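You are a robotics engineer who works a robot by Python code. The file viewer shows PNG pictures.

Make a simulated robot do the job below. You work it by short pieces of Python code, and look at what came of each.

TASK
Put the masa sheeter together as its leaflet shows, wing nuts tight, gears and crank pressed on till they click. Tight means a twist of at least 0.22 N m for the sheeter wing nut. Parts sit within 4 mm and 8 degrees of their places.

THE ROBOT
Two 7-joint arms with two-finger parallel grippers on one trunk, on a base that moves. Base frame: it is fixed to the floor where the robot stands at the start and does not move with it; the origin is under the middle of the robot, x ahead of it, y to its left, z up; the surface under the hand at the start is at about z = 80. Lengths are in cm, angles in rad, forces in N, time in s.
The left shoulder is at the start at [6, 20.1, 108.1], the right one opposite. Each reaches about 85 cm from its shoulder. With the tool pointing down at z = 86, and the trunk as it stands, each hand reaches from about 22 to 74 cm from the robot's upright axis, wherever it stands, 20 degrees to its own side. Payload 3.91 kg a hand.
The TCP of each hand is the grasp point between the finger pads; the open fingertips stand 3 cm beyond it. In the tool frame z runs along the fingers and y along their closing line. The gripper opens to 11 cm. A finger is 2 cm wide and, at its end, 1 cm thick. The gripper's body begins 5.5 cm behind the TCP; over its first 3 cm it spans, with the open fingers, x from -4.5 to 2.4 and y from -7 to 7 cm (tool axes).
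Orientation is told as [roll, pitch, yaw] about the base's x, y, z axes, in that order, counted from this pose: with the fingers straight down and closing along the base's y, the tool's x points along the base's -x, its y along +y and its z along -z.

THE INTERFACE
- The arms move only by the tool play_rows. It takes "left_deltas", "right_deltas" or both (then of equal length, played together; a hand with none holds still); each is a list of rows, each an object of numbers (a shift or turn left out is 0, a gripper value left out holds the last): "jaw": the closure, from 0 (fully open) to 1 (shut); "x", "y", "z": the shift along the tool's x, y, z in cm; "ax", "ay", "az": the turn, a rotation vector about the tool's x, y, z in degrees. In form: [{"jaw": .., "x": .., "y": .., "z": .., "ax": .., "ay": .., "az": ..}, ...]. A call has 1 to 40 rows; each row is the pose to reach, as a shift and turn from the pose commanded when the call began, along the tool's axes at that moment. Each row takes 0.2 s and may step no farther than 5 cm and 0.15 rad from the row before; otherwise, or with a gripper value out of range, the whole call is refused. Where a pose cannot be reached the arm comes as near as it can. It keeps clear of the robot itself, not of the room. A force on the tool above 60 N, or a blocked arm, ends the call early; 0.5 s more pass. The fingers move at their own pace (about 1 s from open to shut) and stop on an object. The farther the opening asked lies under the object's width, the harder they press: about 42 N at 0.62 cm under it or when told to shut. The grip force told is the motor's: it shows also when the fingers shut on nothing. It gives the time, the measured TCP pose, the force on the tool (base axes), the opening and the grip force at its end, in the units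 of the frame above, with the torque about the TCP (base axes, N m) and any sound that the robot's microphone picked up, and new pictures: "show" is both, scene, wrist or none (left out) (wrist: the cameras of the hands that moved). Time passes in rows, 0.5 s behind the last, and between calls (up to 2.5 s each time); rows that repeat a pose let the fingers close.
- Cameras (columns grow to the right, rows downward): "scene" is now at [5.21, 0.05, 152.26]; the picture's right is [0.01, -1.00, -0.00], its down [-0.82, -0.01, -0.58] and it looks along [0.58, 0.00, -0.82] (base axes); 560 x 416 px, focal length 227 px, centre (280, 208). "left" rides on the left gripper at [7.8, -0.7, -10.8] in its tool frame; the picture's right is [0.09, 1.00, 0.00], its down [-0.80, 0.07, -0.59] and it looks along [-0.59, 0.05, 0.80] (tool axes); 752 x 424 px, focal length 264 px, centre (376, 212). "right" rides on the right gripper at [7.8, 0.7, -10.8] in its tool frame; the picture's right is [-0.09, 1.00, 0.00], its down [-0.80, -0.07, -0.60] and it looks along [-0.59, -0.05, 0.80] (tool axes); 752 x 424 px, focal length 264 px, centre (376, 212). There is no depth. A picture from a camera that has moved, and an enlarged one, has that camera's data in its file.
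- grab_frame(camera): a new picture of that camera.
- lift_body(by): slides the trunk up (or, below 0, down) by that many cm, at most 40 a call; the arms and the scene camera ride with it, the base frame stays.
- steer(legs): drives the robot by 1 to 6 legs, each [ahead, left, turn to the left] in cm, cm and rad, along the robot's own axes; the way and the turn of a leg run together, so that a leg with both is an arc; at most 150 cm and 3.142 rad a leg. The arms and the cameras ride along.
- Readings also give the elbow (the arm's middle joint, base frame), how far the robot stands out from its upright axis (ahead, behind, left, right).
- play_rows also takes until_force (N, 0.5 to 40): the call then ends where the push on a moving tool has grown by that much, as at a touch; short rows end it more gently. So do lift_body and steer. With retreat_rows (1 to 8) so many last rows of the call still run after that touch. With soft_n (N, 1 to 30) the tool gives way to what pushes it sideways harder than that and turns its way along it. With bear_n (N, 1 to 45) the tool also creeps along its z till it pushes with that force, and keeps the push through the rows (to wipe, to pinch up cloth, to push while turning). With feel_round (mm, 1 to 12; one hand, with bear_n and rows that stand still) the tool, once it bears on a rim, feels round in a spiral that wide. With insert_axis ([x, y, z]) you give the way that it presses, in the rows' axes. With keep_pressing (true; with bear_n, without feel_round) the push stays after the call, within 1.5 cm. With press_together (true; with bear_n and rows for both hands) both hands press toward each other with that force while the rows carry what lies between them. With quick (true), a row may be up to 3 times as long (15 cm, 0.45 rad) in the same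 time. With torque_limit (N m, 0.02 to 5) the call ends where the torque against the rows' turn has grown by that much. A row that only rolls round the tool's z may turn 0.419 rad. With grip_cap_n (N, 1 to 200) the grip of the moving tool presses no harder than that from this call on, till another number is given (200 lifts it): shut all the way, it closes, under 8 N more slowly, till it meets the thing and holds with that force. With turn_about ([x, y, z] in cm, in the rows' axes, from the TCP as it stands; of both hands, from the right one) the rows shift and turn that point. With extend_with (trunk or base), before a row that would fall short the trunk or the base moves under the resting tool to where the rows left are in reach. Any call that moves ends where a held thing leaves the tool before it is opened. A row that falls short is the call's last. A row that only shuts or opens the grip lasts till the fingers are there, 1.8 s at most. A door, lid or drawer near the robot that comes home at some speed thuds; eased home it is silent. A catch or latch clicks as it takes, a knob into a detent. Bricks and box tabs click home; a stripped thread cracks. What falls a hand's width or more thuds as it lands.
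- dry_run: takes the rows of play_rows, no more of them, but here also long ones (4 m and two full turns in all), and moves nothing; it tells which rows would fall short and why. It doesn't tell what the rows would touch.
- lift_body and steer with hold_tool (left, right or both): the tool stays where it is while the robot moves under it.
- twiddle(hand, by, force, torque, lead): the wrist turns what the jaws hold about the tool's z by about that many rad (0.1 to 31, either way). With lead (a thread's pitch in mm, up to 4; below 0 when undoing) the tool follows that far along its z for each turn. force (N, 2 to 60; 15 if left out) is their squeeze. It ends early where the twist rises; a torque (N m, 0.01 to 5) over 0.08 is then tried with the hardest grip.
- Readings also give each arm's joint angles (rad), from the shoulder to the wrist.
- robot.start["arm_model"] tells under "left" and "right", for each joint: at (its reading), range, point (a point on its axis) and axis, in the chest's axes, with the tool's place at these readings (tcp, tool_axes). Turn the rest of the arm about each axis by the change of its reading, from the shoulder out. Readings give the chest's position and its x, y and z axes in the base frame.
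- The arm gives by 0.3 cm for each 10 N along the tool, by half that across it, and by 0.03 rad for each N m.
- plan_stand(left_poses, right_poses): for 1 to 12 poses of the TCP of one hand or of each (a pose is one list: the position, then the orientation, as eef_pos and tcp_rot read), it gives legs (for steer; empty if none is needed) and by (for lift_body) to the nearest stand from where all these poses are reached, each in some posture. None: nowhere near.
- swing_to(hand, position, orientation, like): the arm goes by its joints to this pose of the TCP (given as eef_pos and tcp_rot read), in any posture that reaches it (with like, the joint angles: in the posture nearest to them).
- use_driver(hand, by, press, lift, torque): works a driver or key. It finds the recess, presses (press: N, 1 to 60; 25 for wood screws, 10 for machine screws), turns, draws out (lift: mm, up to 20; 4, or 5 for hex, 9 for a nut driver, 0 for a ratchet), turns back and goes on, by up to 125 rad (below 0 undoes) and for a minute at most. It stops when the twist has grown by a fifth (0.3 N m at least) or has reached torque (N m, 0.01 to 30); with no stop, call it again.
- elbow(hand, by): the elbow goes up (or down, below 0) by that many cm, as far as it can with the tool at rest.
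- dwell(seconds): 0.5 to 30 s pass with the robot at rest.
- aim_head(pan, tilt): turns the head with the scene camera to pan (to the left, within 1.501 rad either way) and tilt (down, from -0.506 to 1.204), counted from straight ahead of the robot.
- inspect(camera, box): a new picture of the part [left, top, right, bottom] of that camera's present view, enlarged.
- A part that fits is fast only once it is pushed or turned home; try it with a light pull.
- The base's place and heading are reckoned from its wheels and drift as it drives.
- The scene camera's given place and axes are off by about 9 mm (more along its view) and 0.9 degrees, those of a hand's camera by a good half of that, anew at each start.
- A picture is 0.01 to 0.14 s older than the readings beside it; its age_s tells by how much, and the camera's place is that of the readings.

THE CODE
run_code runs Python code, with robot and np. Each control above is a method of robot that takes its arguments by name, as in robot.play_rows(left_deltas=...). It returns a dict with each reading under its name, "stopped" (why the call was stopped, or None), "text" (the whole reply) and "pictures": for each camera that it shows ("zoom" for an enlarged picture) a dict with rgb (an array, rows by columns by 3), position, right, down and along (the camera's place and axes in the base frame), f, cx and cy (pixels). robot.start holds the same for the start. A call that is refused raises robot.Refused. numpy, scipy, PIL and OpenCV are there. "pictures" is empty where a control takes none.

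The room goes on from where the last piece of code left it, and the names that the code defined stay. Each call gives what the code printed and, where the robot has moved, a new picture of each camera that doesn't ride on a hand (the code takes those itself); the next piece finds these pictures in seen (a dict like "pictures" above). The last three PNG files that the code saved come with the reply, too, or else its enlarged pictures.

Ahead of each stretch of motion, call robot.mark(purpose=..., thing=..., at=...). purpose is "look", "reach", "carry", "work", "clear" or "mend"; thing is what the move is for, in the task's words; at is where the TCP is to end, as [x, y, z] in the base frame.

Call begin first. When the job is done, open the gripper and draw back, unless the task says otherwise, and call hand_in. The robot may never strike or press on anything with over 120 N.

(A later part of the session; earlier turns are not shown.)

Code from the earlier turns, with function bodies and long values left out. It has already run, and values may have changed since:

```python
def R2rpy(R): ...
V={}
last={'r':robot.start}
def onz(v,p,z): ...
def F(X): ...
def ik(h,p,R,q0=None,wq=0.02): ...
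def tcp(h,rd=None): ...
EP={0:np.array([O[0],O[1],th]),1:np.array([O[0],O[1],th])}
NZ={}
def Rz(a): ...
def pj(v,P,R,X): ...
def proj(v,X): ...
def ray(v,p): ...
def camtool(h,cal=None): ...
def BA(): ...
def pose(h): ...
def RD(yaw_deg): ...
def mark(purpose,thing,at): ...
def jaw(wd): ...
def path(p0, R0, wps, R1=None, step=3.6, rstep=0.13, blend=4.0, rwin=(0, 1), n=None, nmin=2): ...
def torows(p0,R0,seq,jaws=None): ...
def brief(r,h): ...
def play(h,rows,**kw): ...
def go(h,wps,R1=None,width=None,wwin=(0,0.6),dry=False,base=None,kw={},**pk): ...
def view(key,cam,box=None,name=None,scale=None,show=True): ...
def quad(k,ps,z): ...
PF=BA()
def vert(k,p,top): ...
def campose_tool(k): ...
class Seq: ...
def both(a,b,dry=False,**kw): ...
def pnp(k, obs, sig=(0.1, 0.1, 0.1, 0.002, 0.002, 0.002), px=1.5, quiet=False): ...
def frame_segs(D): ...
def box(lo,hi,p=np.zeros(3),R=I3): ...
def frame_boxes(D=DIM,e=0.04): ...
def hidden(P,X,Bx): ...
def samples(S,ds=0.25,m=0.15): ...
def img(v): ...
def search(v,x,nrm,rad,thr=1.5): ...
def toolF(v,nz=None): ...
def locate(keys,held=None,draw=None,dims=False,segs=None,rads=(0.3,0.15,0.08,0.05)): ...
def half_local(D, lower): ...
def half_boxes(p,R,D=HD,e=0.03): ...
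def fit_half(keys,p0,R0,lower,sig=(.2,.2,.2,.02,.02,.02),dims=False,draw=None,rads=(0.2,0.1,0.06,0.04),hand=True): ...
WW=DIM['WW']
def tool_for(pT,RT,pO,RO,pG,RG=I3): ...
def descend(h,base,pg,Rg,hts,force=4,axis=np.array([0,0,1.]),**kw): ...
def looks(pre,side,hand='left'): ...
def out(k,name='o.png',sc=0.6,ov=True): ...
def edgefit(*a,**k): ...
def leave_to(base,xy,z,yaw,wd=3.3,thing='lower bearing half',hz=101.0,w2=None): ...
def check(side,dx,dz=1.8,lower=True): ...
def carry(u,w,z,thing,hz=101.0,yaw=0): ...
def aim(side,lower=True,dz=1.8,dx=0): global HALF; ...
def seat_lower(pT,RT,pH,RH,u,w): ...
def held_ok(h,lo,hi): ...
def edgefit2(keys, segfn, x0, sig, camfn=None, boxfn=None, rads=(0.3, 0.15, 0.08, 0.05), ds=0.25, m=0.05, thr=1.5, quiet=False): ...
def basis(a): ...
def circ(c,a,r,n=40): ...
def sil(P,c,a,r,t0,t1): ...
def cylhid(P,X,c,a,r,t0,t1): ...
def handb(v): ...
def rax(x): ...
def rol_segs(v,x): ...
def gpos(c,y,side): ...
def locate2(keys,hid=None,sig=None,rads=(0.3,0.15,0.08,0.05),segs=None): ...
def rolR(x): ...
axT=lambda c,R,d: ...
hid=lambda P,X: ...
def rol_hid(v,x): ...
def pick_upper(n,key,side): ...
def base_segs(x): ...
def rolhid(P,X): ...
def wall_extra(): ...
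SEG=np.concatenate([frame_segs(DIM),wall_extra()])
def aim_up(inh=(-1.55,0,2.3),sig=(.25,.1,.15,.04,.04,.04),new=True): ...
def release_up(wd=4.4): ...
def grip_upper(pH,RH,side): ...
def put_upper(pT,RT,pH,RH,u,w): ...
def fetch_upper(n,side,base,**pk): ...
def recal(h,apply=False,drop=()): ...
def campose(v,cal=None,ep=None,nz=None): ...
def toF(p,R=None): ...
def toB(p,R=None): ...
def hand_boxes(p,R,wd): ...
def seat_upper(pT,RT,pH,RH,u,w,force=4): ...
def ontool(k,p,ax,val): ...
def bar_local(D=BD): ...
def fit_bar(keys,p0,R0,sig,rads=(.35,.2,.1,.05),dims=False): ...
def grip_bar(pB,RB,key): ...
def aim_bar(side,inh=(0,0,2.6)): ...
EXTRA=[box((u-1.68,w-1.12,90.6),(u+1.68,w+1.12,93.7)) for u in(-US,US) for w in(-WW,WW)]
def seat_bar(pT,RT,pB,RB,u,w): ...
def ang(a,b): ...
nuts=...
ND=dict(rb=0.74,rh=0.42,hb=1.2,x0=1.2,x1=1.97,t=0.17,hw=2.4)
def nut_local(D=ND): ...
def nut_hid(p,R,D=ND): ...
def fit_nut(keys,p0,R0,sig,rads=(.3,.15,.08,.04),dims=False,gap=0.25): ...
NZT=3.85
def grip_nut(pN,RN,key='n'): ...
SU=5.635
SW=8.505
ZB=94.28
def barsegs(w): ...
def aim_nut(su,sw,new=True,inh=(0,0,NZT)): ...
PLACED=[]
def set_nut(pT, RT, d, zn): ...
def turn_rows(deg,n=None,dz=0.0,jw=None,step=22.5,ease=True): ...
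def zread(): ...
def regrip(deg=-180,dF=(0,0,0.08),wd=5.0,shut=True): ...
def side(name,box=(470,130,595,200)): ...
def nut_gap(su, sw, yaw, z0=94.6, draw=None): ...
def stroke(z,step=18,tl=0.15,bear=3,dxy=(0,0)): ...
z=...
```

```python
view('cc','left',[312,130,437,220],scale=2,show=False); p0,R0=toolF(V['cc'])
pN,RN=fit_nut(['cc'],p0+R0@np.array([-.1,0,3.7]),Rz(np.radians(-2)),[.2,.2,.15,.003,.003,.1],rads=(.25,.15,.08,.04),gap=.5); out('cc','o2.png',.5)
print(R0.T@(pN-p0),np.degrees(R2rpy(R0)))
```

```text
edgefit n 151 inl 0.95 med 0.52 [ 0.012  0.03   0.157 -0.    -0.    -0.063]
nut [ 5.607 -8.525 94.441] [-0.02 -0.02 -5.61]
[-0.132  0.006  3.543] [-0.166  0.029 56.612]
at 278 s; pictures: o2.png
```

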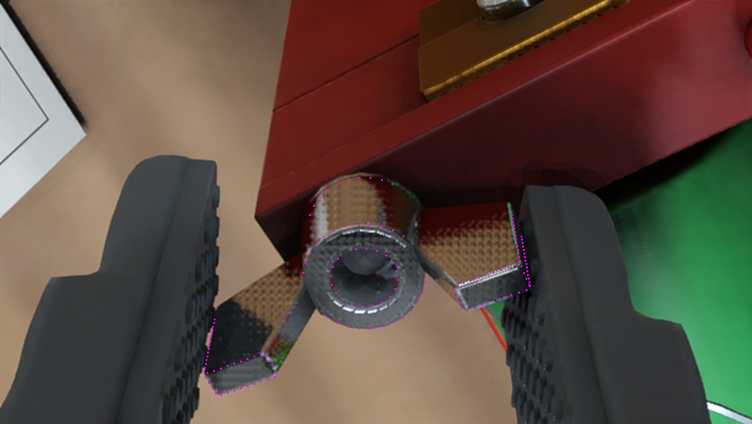

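```python
def square_up(deg,d,cap=25):
    sh=dict(x=float(d[0]),y=float(d[1]),z=float(d[2]))
    rows=[dict(jaw=jaw(5.0)),dict(sh)]+[{**sh,**r} for r in turn_rows(deg,step=22.5)]; rows.append({**rows[-1],'jaw':1.0})
    return play('left',rows,grip_cap_n=cap)
square_up(-27.8,(-0.09,0,-0.15)); held_ok('left',3.7,4.1)
r=play('left',turn_rows(110,step=3,ease=False),torque_limit=0.3)
view('cc','left',[312,130,437,220],scale=2,show=False); out('cc','o2.png',.5); side('o.png')
```

```text
t=281.1 left F=[ 5.68 -8.55 98.16] rpy=[-0.2  0.4 84.9] w=3.88 g=22.4 f=[ 3.  -2.2 -0.2] m=[-0.08 -0.01 -0.03] q=[-0.911, 1.159, -0.428, 1.021, 0.134, 1.223, 2.117] stop=None ["left joints allow a turn about the tool's z of: [5.585, -1.047]"]
t=284.1 left F=[ 5.69 -8.53 98.17] rpy=[-0.   0.1 67.8] w=3.88 g=21.6 f=[ 0.1 -0.4  0. ] m=[-0.03 -0.12 -0.17] q=[-0.883, 1.157, -0.368, 1.007, 0.073, 1.234, 1.852] stop=stopped in row 7 (left hand): the torque grew by the amount asked; the commanded pose is now the measured one ["left joints allow a turn about the tool's z of: [5.236, -1.396]", 'stopped in row 7 (left hand): the torque grew by the amount asked; the commanded pose is now the measured one']
at 284 s; pictures: scene, o2.png, o.png
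```

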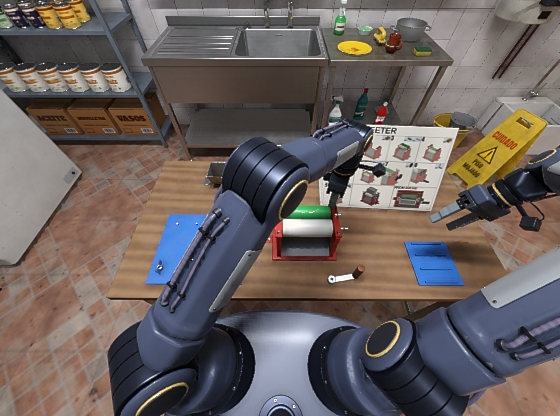

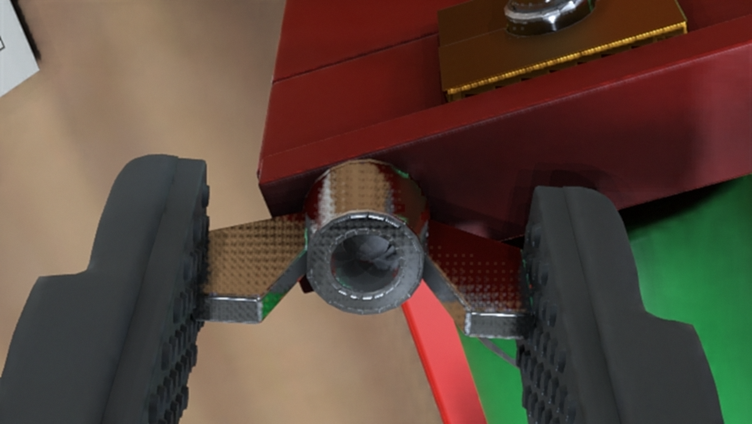

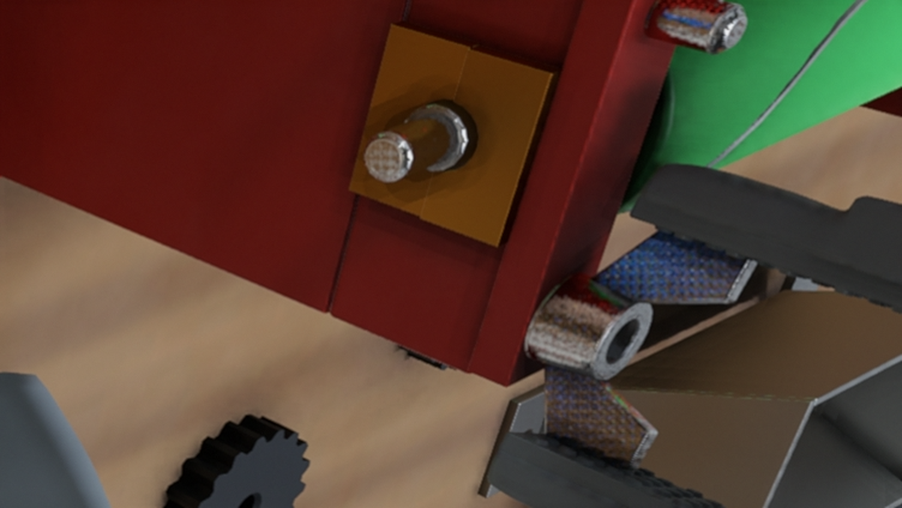

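```python
def nudge(deg):
    rows=turn_rows(deg,step=2,ease=False); rows+=[rows[-1]]*2
    r=play('left',rows); return r['left_moment'][2]
m=nudge(5); print(m); print(last['r']['text'])
```

```text
t=285.1 left F=[ 5.69 -8.54 98.17] rpy=[ 0.2  0.1 64. ] w=3.88 g=22.1 f=[-0.9  0.2 -0.9] m=[0.08 0.07 0.25] q=[-0.878, 1.155, -0.354, 1.004, 0.059, 1.237, 1.794] stop=None ["left joints allow a turn about the tool's z of: [5.236, -1.396]"]
0.25
t: 285.1
left_eef_pos: [67.75, -19.21, 98.3]
left_tcp_rot: [0.003, 0.001, 1.394]
left_force: [-0.9, 0.0, -0.9]
left_mean force: [-1.07, 0.06, -0.08]
left_moment: [0.06, 0.09, 0.25]
left_gripper_width: 3.88
left_grasp_force: 22.1
left_joint angles: [-0.878, 1.155, -0.354, 1.004, 0.059, 1.237, 1.794]
left_elbow: [40.24, -7.62, 129.18]
right_eef_pos: [65.44, -49.61, 100.98]
right_tcp_rot: [0.524, -0.003, 0.284]
right_force: [-0.9, -1.1, 0.8]
right_mean force: [-0.22, -0.14, -0.24]
right_moment: [0.0, 0.0, -0.02]
right_gripper_width: 6.85
right_grasp_force: 0.0
right_joint angles: [0.724, 0.422, 0.007, 1.44, 0.127, 1.398, -0.763]
right_elbow: [42.41, -50.54, 133.97]
left joints allow a turn about the tool's z of: [5.236, -1.396]
trunk travel left (down, up): [-52.6, 6.4]
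robot x, y, heading: [16.22, -16.79, 0.265]
stands out: [55.2, 28.7, 29.7, 61.4]
chest position: [16.39, -16.93, 108.19]
chest axes: [[0.9645, 0.2639, -0.0019], [-0.2639, 0.9645, 0.0018], [0.0023, -0.0013, 1.0]]
head pan, tilt: [0.007, 0.956]
at 285 s; pictures: scene
```

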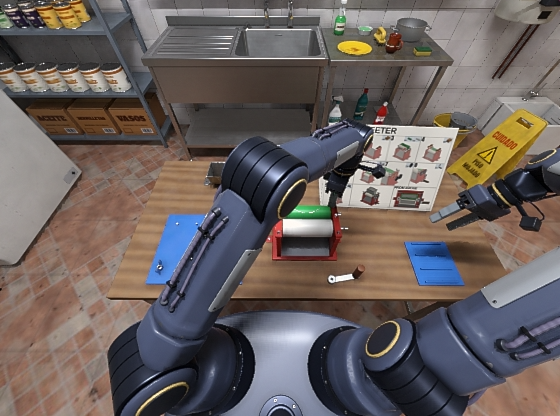

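```python
m=nudge(8); print(m)
view('cc','left',[312,130,437,220],scale=2,show=False); out('cc','o2.png',.5)
```

```text
t=286.8 left F=[ 5.68 -8.54 98.17] rpy=[-0.1  0.  55.6] w=3.88 g=24.3 f=[-1.7  1.3  0.6] m=[-0.06 -0.14  0.18] q=[-0.866, 1.148, -0.325, 1.011, 0.03, 1.23, 1.662] stop=None ["left joints allow a turn about the tool's z of: [5.061, -1.571]"]
0.18
at 287 s; pictures: scene, o2.png
```

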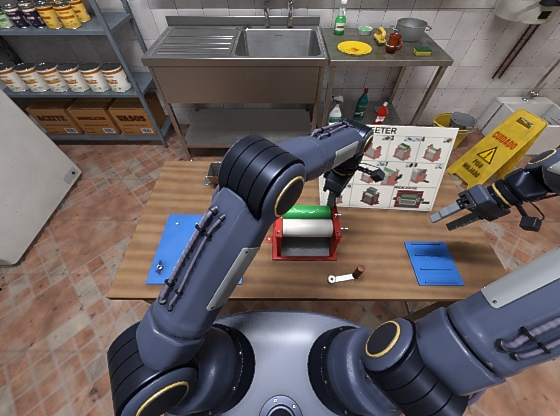

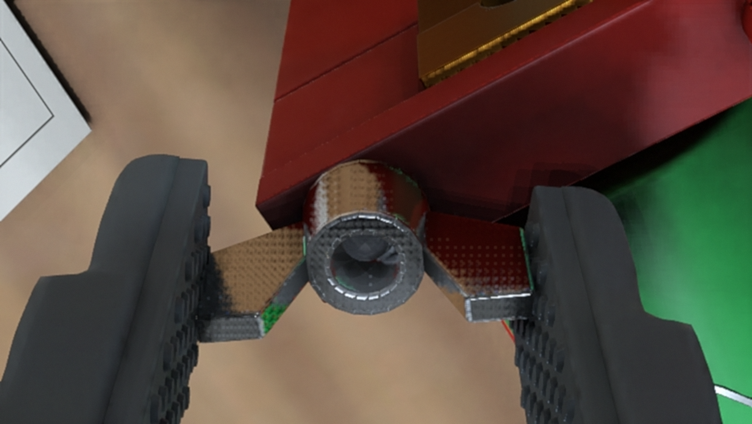

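```python
def nut_now(yaw0,draw=None):
    view('cc','left',[312,130,437,220],scale=2,show=False); p0,R0=toolF(V['cc'])
    pN,RN=fit_nut(['cc'],p0+R0@np.array([0,0,3.75]),Rz(np.radians(yaw0)),[.2,.2,.15,.003,.003,.1],rads=(.25,.15,.08,.04),gap=.4)
    if draw: out('cc',draw,.5)
    y=np.degrees(np.arctan2(RN[1,0],RN[0,0])); rel=(np.degrees(R2rpy(R0)[2])-90-y+90)%180-90
    print('nut yaw',round(y,1),'hand minus nut',round(rel,1),'in hand',R0.T@(pN-p0)); return y,rel
y,rel=nut_now(-27)
square_up(rel-7,(0,0,0),cap=40); held_ok('left',3.6,4.1)
y,rel=nut_now(y)
m=nudge(8); y,rel=nut_now(y-6,'o2.png'); print(m)
```

```text
edgefit n 143 inl 0.92 med 0.82 [ 0.044  0.052 -0.007 -0.001  0.     0.046]
nut [ 5.44  -8.51  94.393] [ -0.05  -0.02 -24.34]
nut yaw -24.3 hand minus nut -10.1 in hand [-0.067 -0.007  3.758]
t=289.4 left F=[ 5.69 -8.51 98.18] rpy=[ 0.1  0.2 72.7] w=3.84 g=41.3 f=[ 1.3 -0.4  1.7] m=[0.17 0.15 0.01] q=[-0.888, 1.157, -0.382, 1.007, 0.093, 1.234, 1.925] stop=None ["left joints allow a turn about the tool's z of: [5.411, -1.396]"]
edgefit n 152 inl 0.99 med 0.77 [ 0.003  0.065 -0.031 -0.002 -0.     0.004]
nut [ 5.646 -8.468 94.327] [ -0.11  -0.06 -24.12]
nut yaw -24.1 hand minus nut 6.7 in hand [-0.063  0.016  3.781]
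t=290.7 left F=[ 5.7  -8.5  98.17] rpy=[ 0.1 -0.1 65.2] w=3.87 g=41.6 f=[ 1.9 -0.4  2.7] m=[-0.12 -0.23  0.31] q=[-0.88, 1.154, -0.358, 1.007, 0.063, 1.234, 1.812] stop=None ["left joints allow a turn about the tool's z of: [5.236, -1.396]"]
edgefit n 143 inl 0.96 med 0.61 [-0.001  0.004  0.029 -0.004  0.     0.027]
nut [ 5.504 -8.46  94.509] [ -0.23  -0.1  -28.58]
nut yaw -28.6 hand minus nut 3.9 in hand [-0.003  0.002  3.721]
0.31
at 291 s; pictures: scene, o2.png
```

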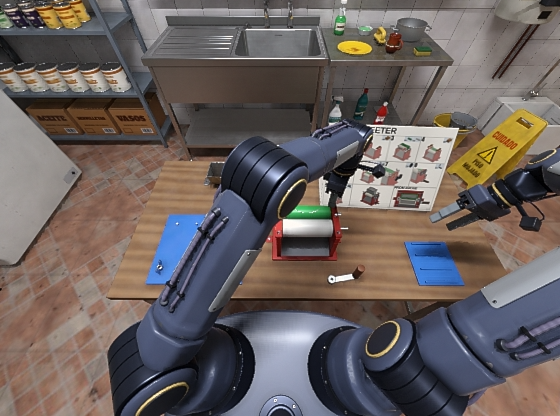

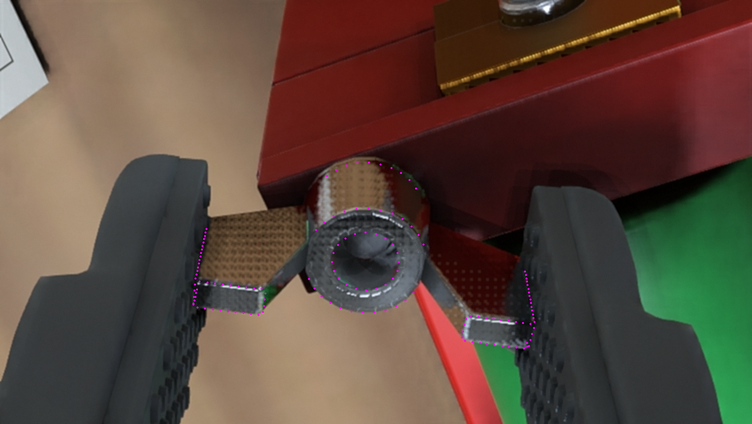

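```python
def fetch_nut(n,hz=103):
    c=PF[n]; y=nuts[n]; s=Seq('left').grip(5.0); mark('reach','wing nut',[c[0],c[1],84.45])
    s.to([[s.p[0],s.p[1],hz],[(s.p[0]+c[0])/2,min(c[1]-6,19),hz],[c[0],c[1],96],[c[0],c[1],88]],RD(90+y),blend=[2.5,6,4.5],rwin=(0.15,0.92),rstep=.145); s.run()
    view('n','left',[300,110,450,220],scale=2,show=False)
    pN,RN=fit_nut(['n'],np.array([c[0],c[1],80.58]),Rz(np.radians(y)),[.25,.25,.08,.002,.002,.04],rads=(.3,.2,.12,.07,.04)); out('n','o.png',.5); print(toolF(V['n'])[0]); return pN,RN
PLACED=[box((SU-2.1,-SW-2.1,ZB),(SU+2.1,-SW+2.1,96.9))]
pN,RN=fetch_nut('n2')
```

```text
t=295.6 left F=[-9.49 24.84 87.94] rpy=[ 0.2  0.2 90.9] w=4.97 g=0.1 f=[ 0.7 -0.5 -0.1] m=[0.   0.04 0.  ] q=[-0.599, 0.63, -0.586, 2.26, -0.031, 0.374, 1.726] stop=None ["left joints allow a turn about the tool's z of: [5.76, -2.443]"]
edgefit n 142 inl 0.97 med 0.36 [-0.071  0.114  0.024  0.     0.    -0.013]
nut [-9.816 24.703 80.604] [0.   0.01 0.77]
[-9.482 24.858 87.939]
at 296 s; pictures: scene, o.png
```

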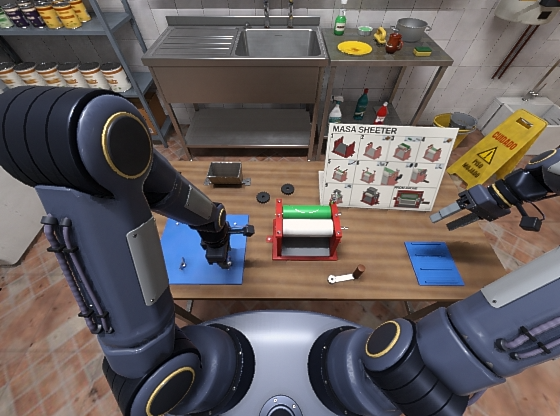

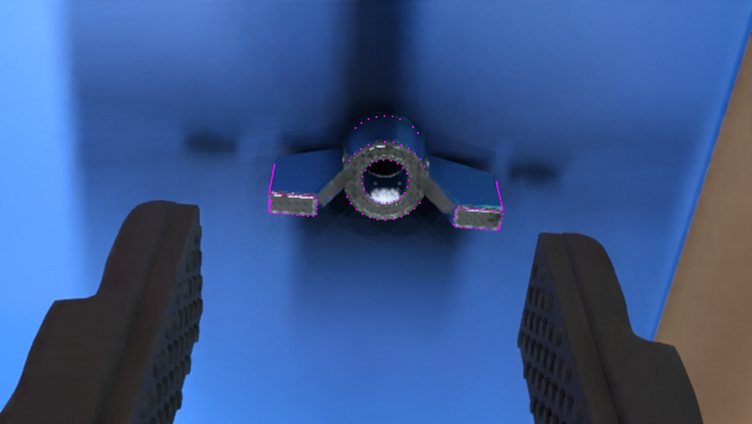

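```python
_nl=nut_local
def nut_local(D=ND):
    S=_nl(D); S[:,:,2]=np.where(np.abs(S[:,:,2]-0.02)<1e-6,-0.07,S[:,:,2]); return S
ZB=94.35; ZST=95.06
grip_nut(pN,RN)
carry(-SU,-SW,100.9,'wing nut',hz=103.3,yaw=90)
pT,RT,pN,RN=aim_nut(-SU,-SW); out('ca','o.png',.6); V['cc']['ov'].crop((350,150,1150,750)).save('o2.png')
```

```text
t=298.3 left F=[-9.86 24.62 84.45] rpy=[-0.1  0.  90.9] w=3.97 g=6.0 f=[-0.5 -0.8  1.5] m=[-0.04 -0.03  0.01] q=[-0.524, 0.747, -0.525, 2.269, 0.002, 0.236, 1.71] stop=None ["left joints allow a turn about the tool's z of: [5.934, -2.443]"]
t=302.2 left F=[ -5.69  -8.5  100.8 ] rpy=[ 0.   0.2 90. ] w=3.97 g=5.9 f=[-0.6  0.1 -0.5] m=[-0.01  0.    0.01] q=[-1.171, 0.956, -0.48, 1.401, 0.173, 1.112, 2.309] stop=None ["left joints allow a turn about the tool's z of: [6.109, -1.222]"]
edgefit n 139 inl 0.94 med 0.57 [-0.008  0.137  0.003 -0.012  0.    -0.004]
nut [-5.641 -8.299 96.921] [-0.8  -0.04 -0.28]
edgefit n 322 inl 0.93 med 0.59 [ 0.062 -0.068  0.116 -0.003  0.004  0.    -0.105  0.05 ]
tool [ -5.625  -8.532 100.862] [ 0.18  0.26 89.96] reading [ -5.686  -8.499 100.8  ] NUT [-5.644 -8.412 97.015] [-0.97  0.19 -0.25] in hand [-0.137  0.008  3.847]
at 302 s; pictures: scene, o.png, o2.png
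```

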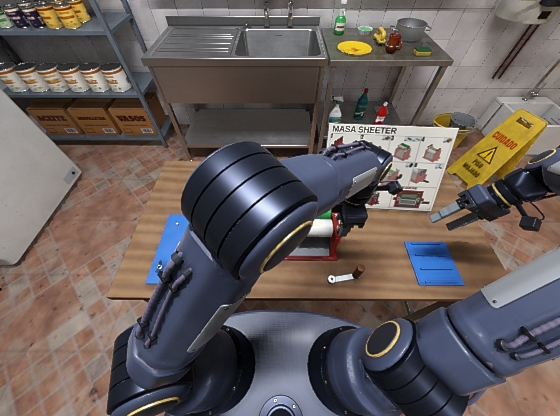

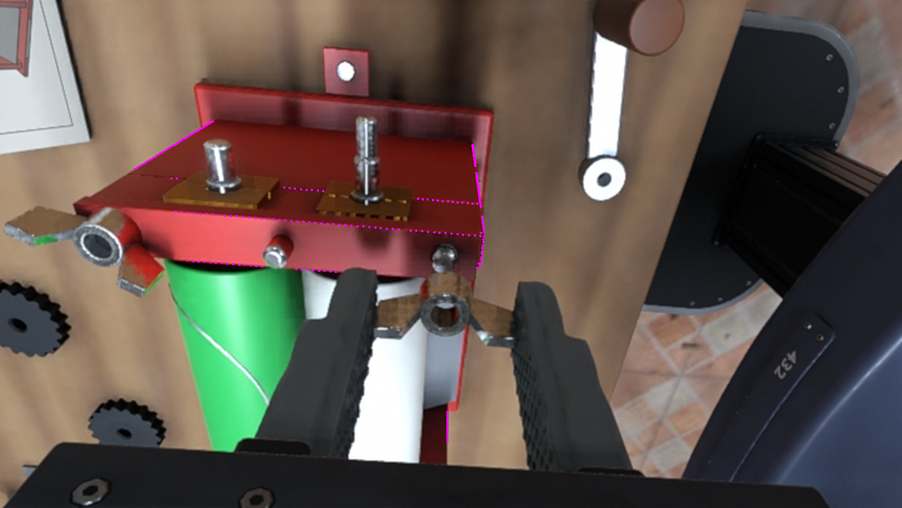

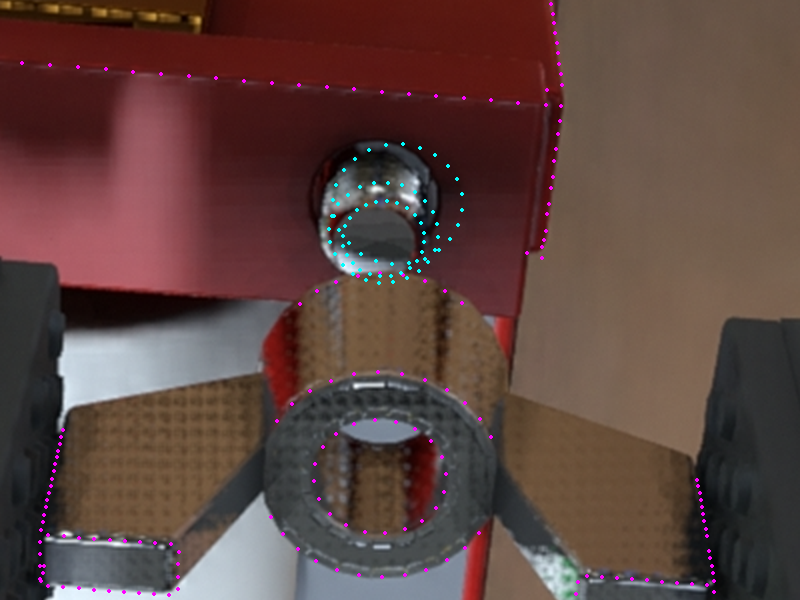

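```python
st=onz('cc',(350+375,150+238),ZST); print(st)
d=st[:2]-(pN+RN@np.array([0,0,.6]))[:2]; print(d); inh=RT.T@(pN-pT)
r=set_nut(pT,RT,d,pN[2])
pT,RT,pN,RN=aim_nut(-SU,-SW,inh=tuple(inh)); V['cc']['ov'].crop((350,200,1150,800)).resize((560,420)).save('o2.png')
side('o3.png',(480,50,605,120))
```

```text
[-5.572 -8.509 95.06 ]
[ 0.07  -0.107]
t=304.6 left F=[-5.62 -8.58 98.85] rpy=[-0.1 -0.1 90. ] w=3.97 g=6.5 f=[-1.   0.6 -1. ] m=[-0.02  0.08  0.02] q=[-1.164, 0.988, -0.475, 1.417, 0.178, 1.068, 2.307] stop=stopped in row 9 (left hand): the force on the tool changed by as much as was asked; the commanded pose now lies on the row's line, as far along as the tool got ["left joints allow a turn about the tool's z of: [6.109, -1.222]", "stopped in row 9 (left hand): the force on the tool changed by as much as was asked; the commanded pose now lies on the row's line, as far along as the tool got"]
edgefit n 141 inl 0.94 med 0.55 [-0.012  0.004 -0.092 -0.023  0.    -0.007]
nut [-5.643 -8.492 94.895] [-1.06 -0.17 -0.47]
edgefit n 299 inl 0.94 med 0.54 [ 0.067  0.054 -0.021 -0.002  0.002 -0.    -0.103  0.046]
tool [-5.586 -8.62  98.797] [-0.06 -0.14 89.92] reading [-5.616 -8.582 98.85 ] NUT [-5.602 -8.469 94.858] [-1.18 -0.06 -0.49] in hand [-0.141  0.021  3.939]
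at 305 s; pictures: scene, o2.png, o3.png
```

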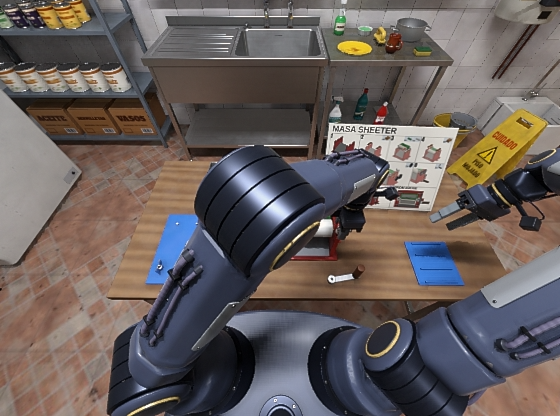

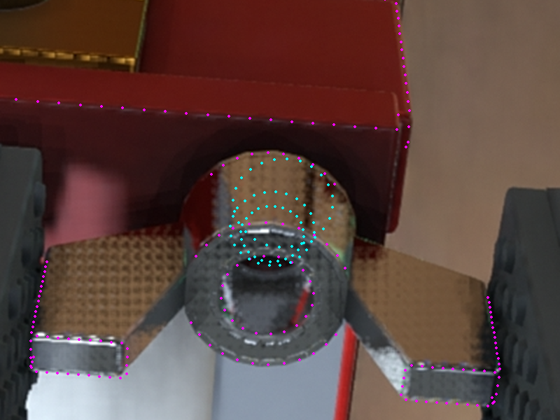

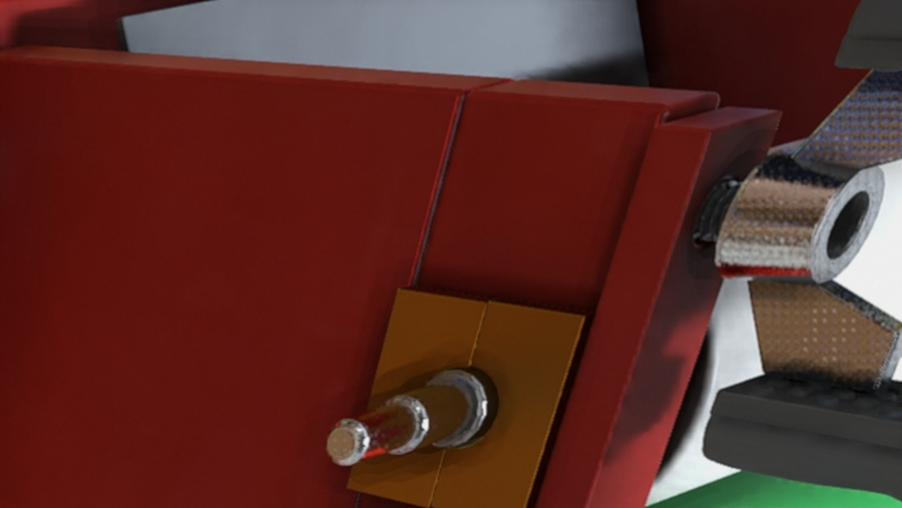

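```python
def first_stroke(inh):
    mark('work','wing nut',pose('left')[0]); ta=[float(inh[0]),0.0,0.0]
    try: r=play('left',turn_rows(180,step=15),bear_n=3,torque_limit=0.2,turn_about=ta)
    except robot.Refused as e:
        print('refused',e); r=play('left',turn_rows(180,step=8.4),bear_n=3,torque_limit=0.2,turn_about=ta)
    return (pose('left')[1]@np.array(ta))[:2]
su,sw=-SU,-SW
dxy=first_stroke(RT.T@(pN-pT))
z=nut_gap(su,sw,0,94.78,'o.png'); print('z',z)
r=stroke(z,dxy=dxy); z=nut_gap(su,sw,0,z-.06,'o2.png'); print('z',z)
```

```text
t=307.7 left F=[-5.55 -8.39 98.6 ] rpy=[  0.2   0.  -90.4] w=3.97 g=6.5 f=[-3.2 -2.1  3.4] m=[-0.07  0.09  0.04] q=[-0.703, 0.944, 0.265, 1.429, -0.487, 1.121, -0.391] stop=None ["left joints allow a turn about the tool's z of: [2.967, -4.363]"]
edgefit n 118 inl 0.78 med 0.96 [ 0.074  0.     0.045  0.    -0.     0.102]
nut [-5.561 -8.505 94.825] [ 0.   -0.    5.86]
z 94.82543944642768
t=312.2 left F=[-5.65 -8.42 98.69] rpy=[-0.2  0.1 90.1] w=3.97 g=7.5 f=[-1.2 -0.2  0.7] m=[ 0.04 -0.    0.  ] q=[-1.166, 0.986, -0.482, 1.428, 0.185, 1.059, 2.302] stop=None ["left joints allow a turn about the tool's z of: [6.109, -1.222]"]
t=315.0 left F=[-5.65 -8.43 98.71] rpy=[  0.1  -0.2 -90.3] w=3.94 g=7.5 f=[-3.  -1.8  1.7] m=[-0.05  0.    0.02] q=[-0.707, 0.946, 0.262, 1.426, -0.48, 1.119, -0.391] stop=None ["left joints allow a turn about the tool's z of: [2.967, -4.363]"]
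edgefit n 113 inl 0.89 med 0.84 [ 0.061  0.    -0.009  0.    -0.     0.032]
nut [-5.574 -8.505 94.756] [ 0.   -0.    1.81]
z 94.75617929299916
at 315 s; pictures: scene, o.png, o2.png
```

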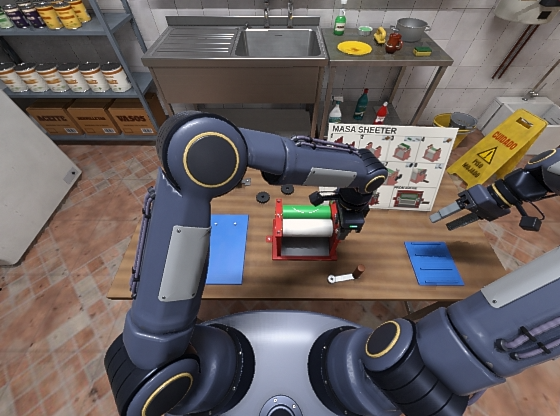

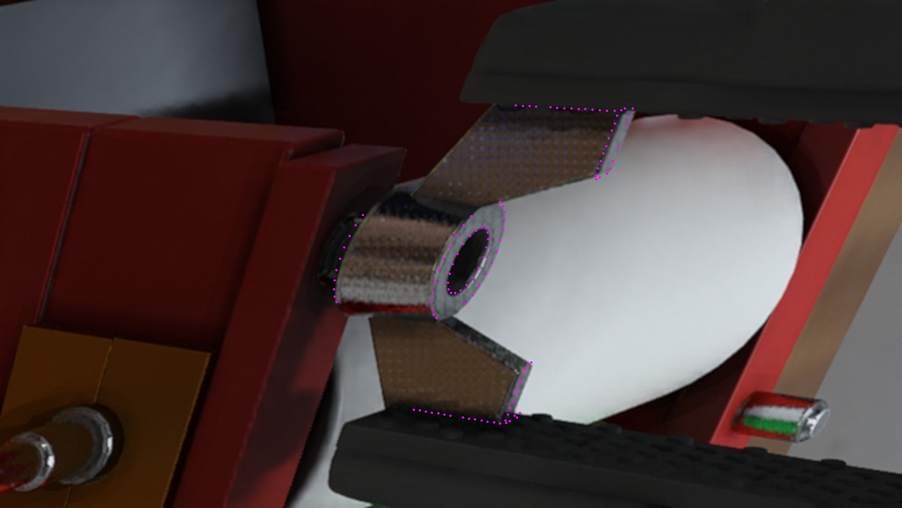

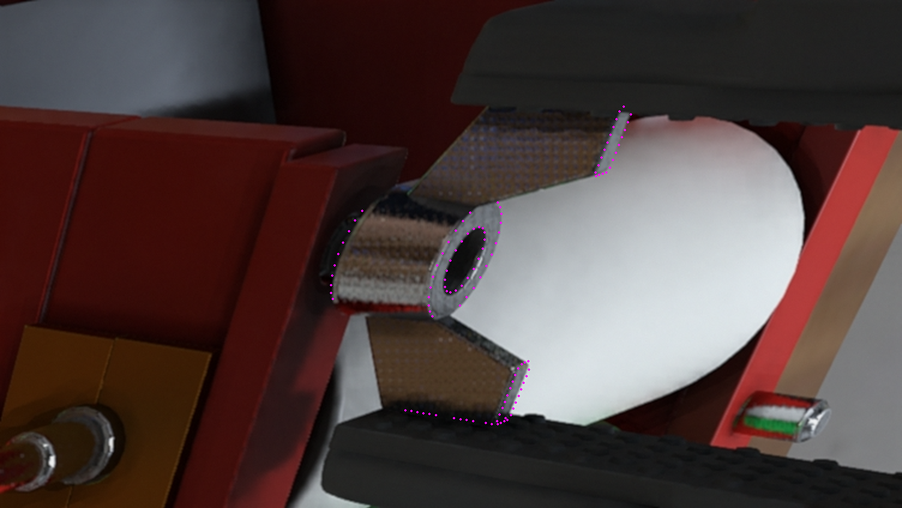

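```python
_brief=brief
def run_down(su,sw,z,n,zstop=94.46,meas=True):
    global brief
    for i in range(n):
        f=Rz(-EP[1][2])@np.array(last['r']['left_force'])
        r=stroke(z,dxy=np.clip(f[:2]*0.006,-.03,.03))
        if r['stopped']: return z,True
        z=nut_gap(su,sw,0,z-.0625,'o.png') if meas else z-.0625; print('z',round(z,3))
        if z<zstop: break
    return z,False
def brief(r,h):
    p,R=pose(h); snd=[l for l in r['text'].split('\n') if not l.startswith(('left_','right_','t:','trunk','robot x','stands','chest','head pan','left joints','right joints','stopped'))]
    print(f"t={r['t']} {h} F={p.round(2)} rpy={np.degrees(R2rpy(R)).round(1)} w={r[h+'_gripper_width']} g={r[h+'_grasp_force']} f={(Rz(-EP[1][2])@np.array(r[h+'_force'])).round(1)} m={(Rz(-EP[1][2])@np.array(r[h+'_moment'])).round(2)} stop={r['stopped']} {snd}")
z,st=run_down(su,sw,z,5)
```

```text
t=320.2 left F=[-5.56 -8.44 98.53] rpy=[-0.2 -0.2 89.9] w=3.95 g=10.8 f=[0.  0.4 1.2] m=[-0.01 -0.02 -0.01] stop=None []
t=322.9 left F=[-5.55 -8.52 98.35] rpy=[  0.3  -0.1 -90. ] w=3.95 g=10.6 f=[ 0.  -0.2  2.9] m=[-0.04 -0.02 -0.01] stop=None []
edgefit n 97 inl 0.8 med 1.17 [-0.044  0.001 -0.002 -0.    -0.     0.013]
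nut [-5.679 -8.504 94.691] [-0.   -0.    0.74]
z 94.691
t=327.6 left F=[-5.62 -8.5  98.49] rpy=[-0.3 -0.4 89.9] w=3.98 g=5.3 f=[-2.4  1.1 -0.2] m=[-0.02  0.05  0.01] stop=None []
t=330.2 left F=[-5.68 -8.6  98.41] rpy=[  0.1  -0.1 -90.1] w=3.97 g=6.0 f=[-0.9 -0.8  2.6] m=[ 0.02 -0.02  0.02] stop=None []
edgefit n 125 inl 0.88 med 0.85 [0.104 0.001 0.013 0.    0.    0.051]
nut [-5.531 -8.504 94.642] [0.01 0.   2.92]
z 94.642
t=334.6 left F=[-5.68 -8.59 98.4 ] rpy=[-0.2 -0.3 90.1] w=3.92 g=10.2 f=[-3.   0.9  0.8] m=[-0.02  0.01  0.03] stop=None []
t=337.4 left F=[-5.54 -8.47 98.3 ] rpy=[  0.1   0.3 -90. ] w=3.92 g=9.6 f=[-3.1  1.   1.5] m=[-0.03 -0.06  0.02] stop=None []
edgefit n 112 inl 0.88 med 0.75 [ 0.061  0.    -0.006  0.     0.     0.049]
nut [-5.574 -8.505 94.574] [0.   0.   2.82]
z 94.574
t=342.1 left F=[-5.68 -8.42 98.41] rpy=[-0.3 -0.1 89.9] w=3.96 g=5.2 f=[0.3 0.5 0.4] m=[ 0.   -0.02 -0.01] stop=None []
t=344.6 left F=[-5.52 -8.59 98.37] rpy=[  0.2   0.  -90.3] w=3.96 g=5.0 f=[ 0.7 -0.2  1.9] m=[-0.    0.02  0.  ] stop=None []
edgefit n 126 inl 0.87 med 0.7 [ 0.098  0.001 -0.     0.     0.     0.072]
nut [-5.537 -8.504 94.511] [0.   0.   4.13]
z 94.511
t=349.9 left F=[-5.53 -8.57 98.38] rpy=[-0.3  0.  90.1] w=3.94 g=4.4 f=[-0.9  1.7  1.4] m=[-0.01 -0.02  0.  ] stop=None []
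t=352.6 left F=[-5.71 -8.42 98.21] rpy=[  0.2   0.1 -90.2] w=3.97 g=8.5 f=[ 0.3 -1.8  1.3] m=[-0.09 -0.04  0.05] stop=None []
edgefit n 111 inl 0.88 med 1.02 [ 0.054  0.     0.001  0.    -0.     0.075]
nut [-5.581 -8.505 94.449] [ 0.   -0.    4.29]
z 94.449
at 353 s; pictures: scene, o.png
```

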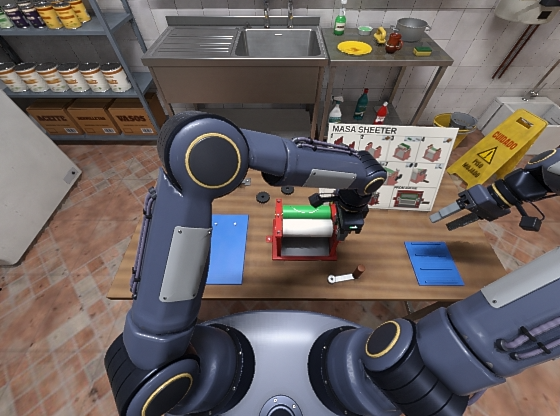

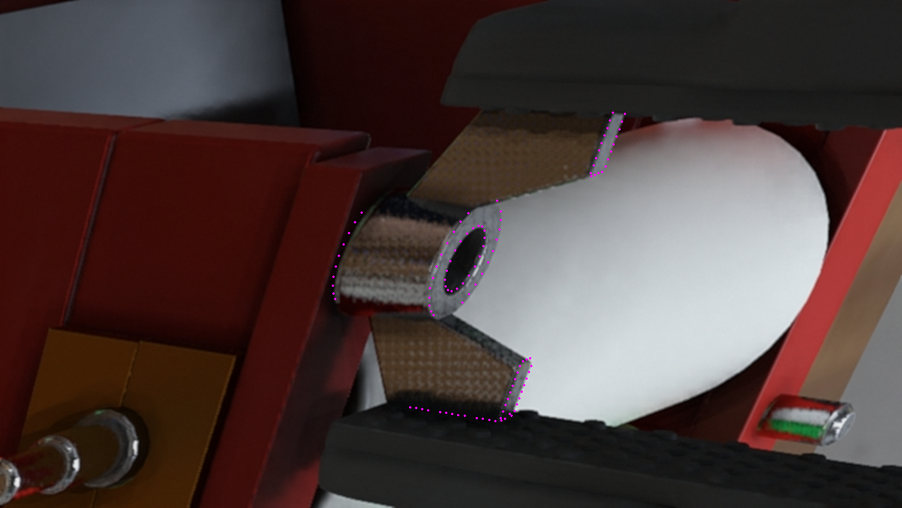

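```python
def last_stroke(z,fast=10):
    y,rel=nut_now(0)
    p,R=pose('left'); dz=float(np.clip(z+NZT-p[2],0,.3)); sh=dict(z=-dz)
    rows=[dict(jaw=jaw(5.0)),dict(sh)]+[{**sh,**r} for r in turn_rows(-180+rel-7,step=22.5)]; rows.append({**rows[-1],'jaw':1.0})
    play('left',rows,grip_cap_n=40); held_ok('left',3.6,4.1)
    a=np.cumsum([6]+[12]*(fast-1)+[8]+[4]*(39-fast))
    return play('left',[dict(az=float(x)) for x in a],torque_limit=0.22)
r=last_stroke(z)
y,rel=nut_now(np.degrees(R2rpy(pose('left')[1])[2])-90-4,'o2.png')
```

```text
edgefit n 138 inl 0.94 med 0.69 [-0.008  0.052  0.106  0.003  0.     0.045]
nut [-5.512 -8.43  94.642] [ 0.17 -0.    2.57]
nut yaw 2.6 hand minus nut -2.7 in hand [ 0.052 -0.008  3.644]
t=356.9 left F=[-5.7  -8.37 98.2 ] rpy=[-0.2 -0.2 99.6] w=3.84 g=42.0 f=[-3.6  0.7 -0.1] m=[-0.04 -0.11  0.  ] stop=None []
t=364.1 left F=[-5.53 -8.61 98.16] rpy=[  0.1   0.  -98.9] w=3.84 g=42.0 f=[-1.1 -0.3  0. ] m=[-0.17 -0.14 -0.15] stop=stopped in row 31 (left hand): the torque grew by the amount asked; the commanded pose is now the measured one []
edgefit n 152 inl 0.95 med 0.91 [ 0.019  0.025 -0.     0.001  0.    -0.038]
nut [-5.619 -8.529 94.447] [ -0.04  -0.01 164.88]
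nut yaw 164.9 hand minus nut 6.1 in hand [0.028 0.015 3.75 ]
at 364 s; pictures: scene, o2.png
```

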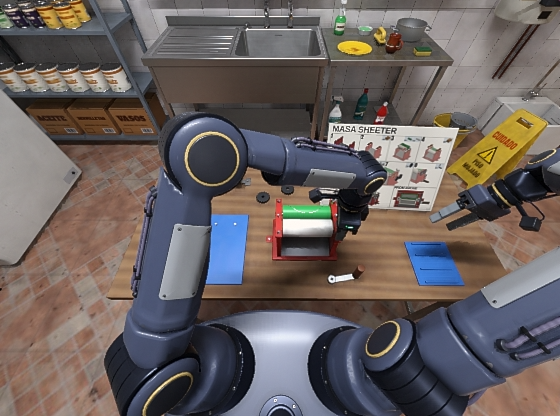

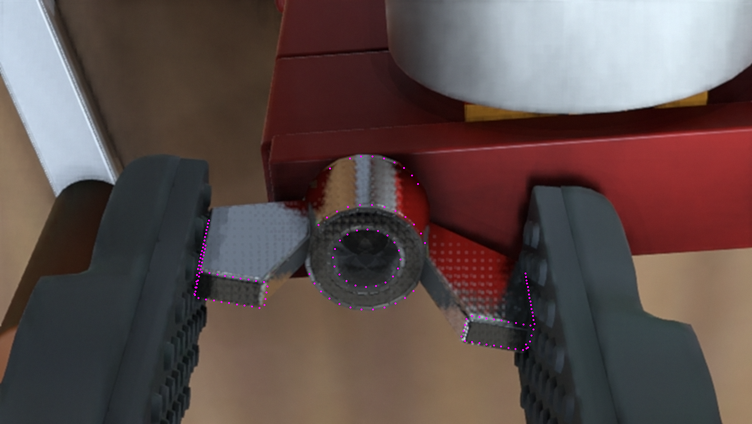

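```python
m=nudge(17); y,rel=nut_now(y-15,'o2.png'); print(m)
```

```text
t=366.3 left F=[-5.54 -8.59 98.17] rpy=[  -0.1    0.  -114.4] w=3.88 g=42.1 f=[-1.2  0.6 -0.2] m=[-0.15 -0.29  0.31] stop=None []
edgefit n 140 inl 0.91 med 0.7 [ 0.01  -0.03  -0.06   0.001  0.     0.081]
nut [-5.528 -8.61  94.282] [ -0.03  -0.02 154.53]
nut yaw 154.5 hand minus nut 1.0 in hand [-0.023  0.022  3.81 ]
0.31
at 366 s; pictures: scene, o2.png
```

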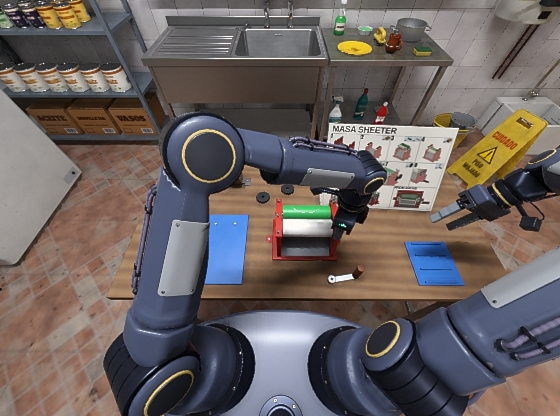

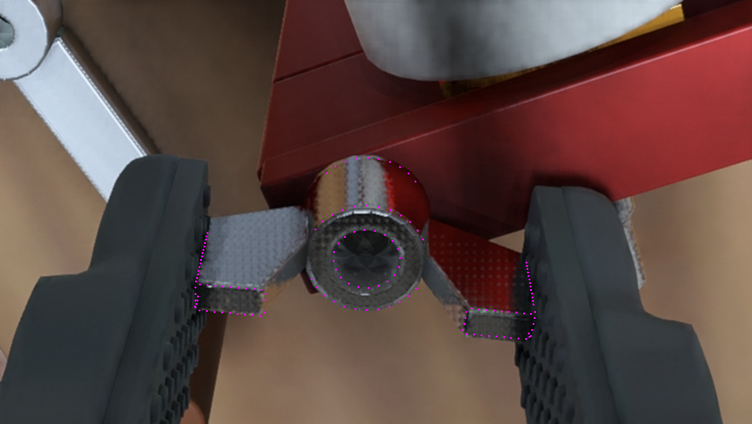

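```python
def fetch_nut(n,hz=103,sg=-1):
    c=PF[n]; y=nuts[n]; s=Seq('left').grip(5.0); mark('reach','wing nut',[c[0],c[1],84.45])
    s.to([[s.p[0],s.p[1],hz],[(s.p[0]+c[0])/2,min(c[1]-6,19),hz],[c[0],c[1],96],[c[0],c[1],88]],RD(sg*90+y),blend=[2.5,6,4.5],rwin=(0.2,0.92),rstep=.145); s.run()
    view('n','left',[300,110,450,220],scale=2,show=False)
    pN,RN=fit_nut(['n'],np.array([c[0],c[1],80.65]),Rz(np.radians(y)),[.25,.25,.08,.002,.002,.04],rads=(.3,.2,.12,.07,.04)); out('n','o.png',.5); print(toolF(V['n'])[0]); return pN,RN
def grip_nut(pN,RN,key='n',sg=-1):
    y=np.degrees(np.arctan2(RN[1,0],RN[0,0])); z=pN[2]+NZT; p0,R0=toolF(V[key]); c=pN-R0[:,0]*0.06
    Seq('left',(p0,R0)).to([[c[0],c[1],z+1.9],[c[0],c[1],z]],RD(sg*90+y),blend=1,n=6).grip(0).run(grip_cap_n=7.9); held_ok('left',3.7,4.1)
PLACED.append(box((-SU-2.1,-SW-2.1,ZB),(-SU+2.1,-SW+2.1,96.9)))
pN,RN=fetch_nut('n3')
```

```text
t=371.8 left F=[-9.35 39.59 87.81] rpy=[  0.1   0.  -89.2] w=4.96 g=0.1 f=[-0.6 -0.2 -0.5] m=[ 0.02  0.01 -0.03] stop=None []
edgefit n 141 inl 0.95 med 0.38 [-0.097 -0.035 -0.085 -0.     0.     0.004]
nut [-10.308  39.39   80.565] [-0.01  0.    2.25]
[-9.504 39.64  87.912]
at 372 s; pictures: scene, o.png
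```

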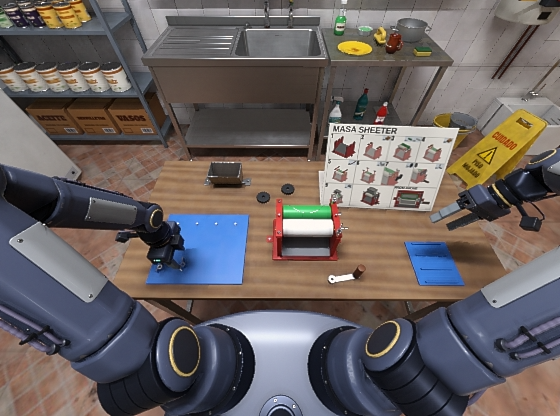

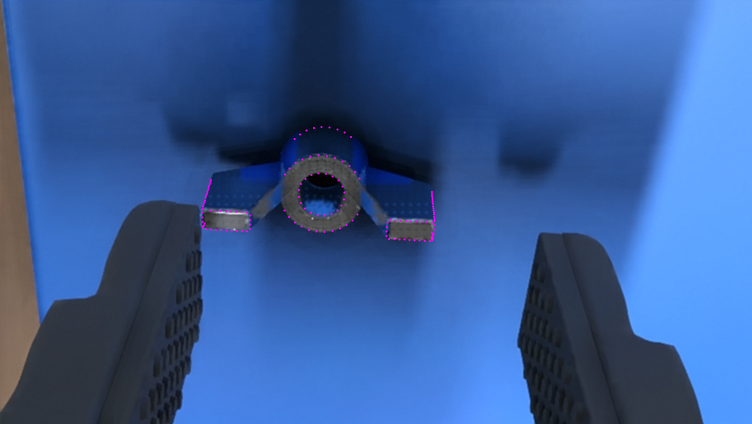

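```python
grip_nut(pN,RN)
def carry_nut(su,sw,hz=103.3):
    a=Seq('left'); mark('carry','wing nut',[su,sw,98.9])
    a.to([a.p+[0,0,11],[(a.p[0]+su)/2,min(a.p[1]-7,20),hz],[su,sw,hz],[su,sw,100.9]],RD(90),blend=[6,6,2.3],rwin=(0.08,0.98),rstep=.145).run()
su,sw=SU,SW
carry_nut(su,sw)
pT,RT,pN,RN=aim_nut(su,sw); out('ca','o.png',.6); V['cc']['ov'].crop((350,150,1150,750)).save('o2.png')
```

```text
t=375.2 left F=[-10.31  39.43  84.35] rpy=[  0.1  -0.1 -87.5] w=3.96 g=5.0 f=[0.  0.1 0. ] m=[-0.01 -0.01 -0.01] stop=None []
t=382.0 left F=[  5.81   8.21 100.87] rpy=[ 0.2 -0.3 90.1] w=3.96 g=4.9 f=[ 0.1 -0.2  0.1] m=[ 0.01 -0.03  0.02] stop=None []
edgefit n 140 inl 0.94 med 0.57 [-0.022 -0.019 -0.005 -0.011 -0.002 -0.002]
nut [ 5.63   8.303 97.114] [-0.13  0.08 -0.01]
edgefit n 262 inl 0.94 med 0.52 [-0.002 -0.085 -0.087 -0.    -0.004 -0.004  0.142  0.101]
tool [  5.743   8.204 100.879] [-0.04 -0.48 89.86] reading [  5.811   8.214 100.87 ] NUT [ 5.724  8.218 97.024] [-0.14 -0.16 -0.26] in hand [0.019 0.022 3.855]
at 382 s; pictures: scene, o.png, o2.png
```

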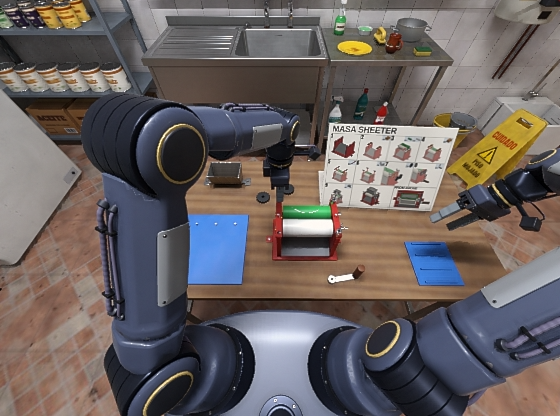

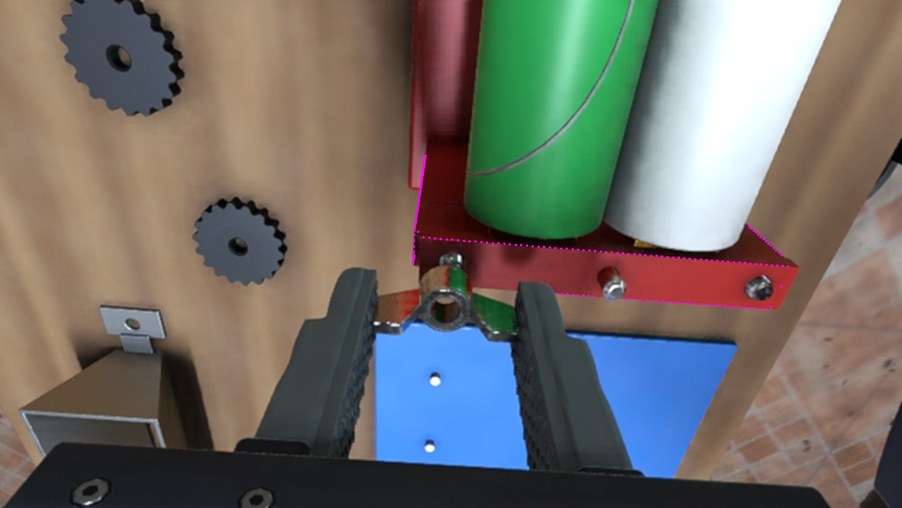

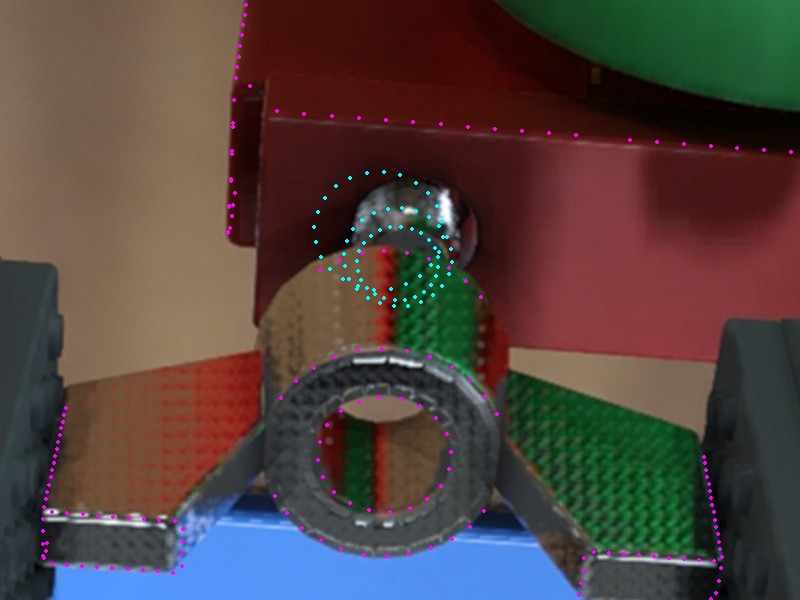

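```python
st=onz('cc',(350+405,150+264),ZST); print(st)
d=st[:2]-(pN+RN@np.array([0,0,.6]))[:2]; print(d); inh=RT.T@(pN-pT)
r=set_nut(pT,RT,d,pN[2])
pT,RT,pN,RN=aim_nut(su,sw,inh=tuple(inh)); V['cc']['ov'].crop((350,200,1150,800)).resize((560,420)).save('o2.png')
side('o3.png',(530,115,655,185))
```

```text
[ 5.582  8.501 95.06 ]
[-0.14   0.282]
t=384.4 left F=[ 5.6   8.58 98.73] rpy=[ 0.1  0.2 90.1] w=3.96 g=5.1 f=[ 0.4  0.5 -0.6] m=[-0.   -0.01 -0.02] stop=stopped in row 9 (left hand): the force on the tool changed by as much as was asked; the commanded pose now lies on the row's line, as far along as the tool got []
edgefit n 141 inl 0.96 med 0.47 [-0.002 -0.035 -0.028 -0.039 -0.001  0.007]
nut [ 5.558  8.544 94.751] [-2.25  0.14  0.61]
edgefit n 246 inl 0.93 med 0.58 [-0.023 -0.041 -0.091  0.    -0.    -0.001 -0.079  0.034]
tool [ 5.585  8.559 98.545] [ 0.19 -0.02 90.16] reading [ 5.602  8.575 98.73 ] NUT [ 5.549  8.505 94.661] [-2.24  0.12  0.56] in hand [0.054 0.024 3.883]
at 384 s; pictures: scene, o2.png, o3.png
```

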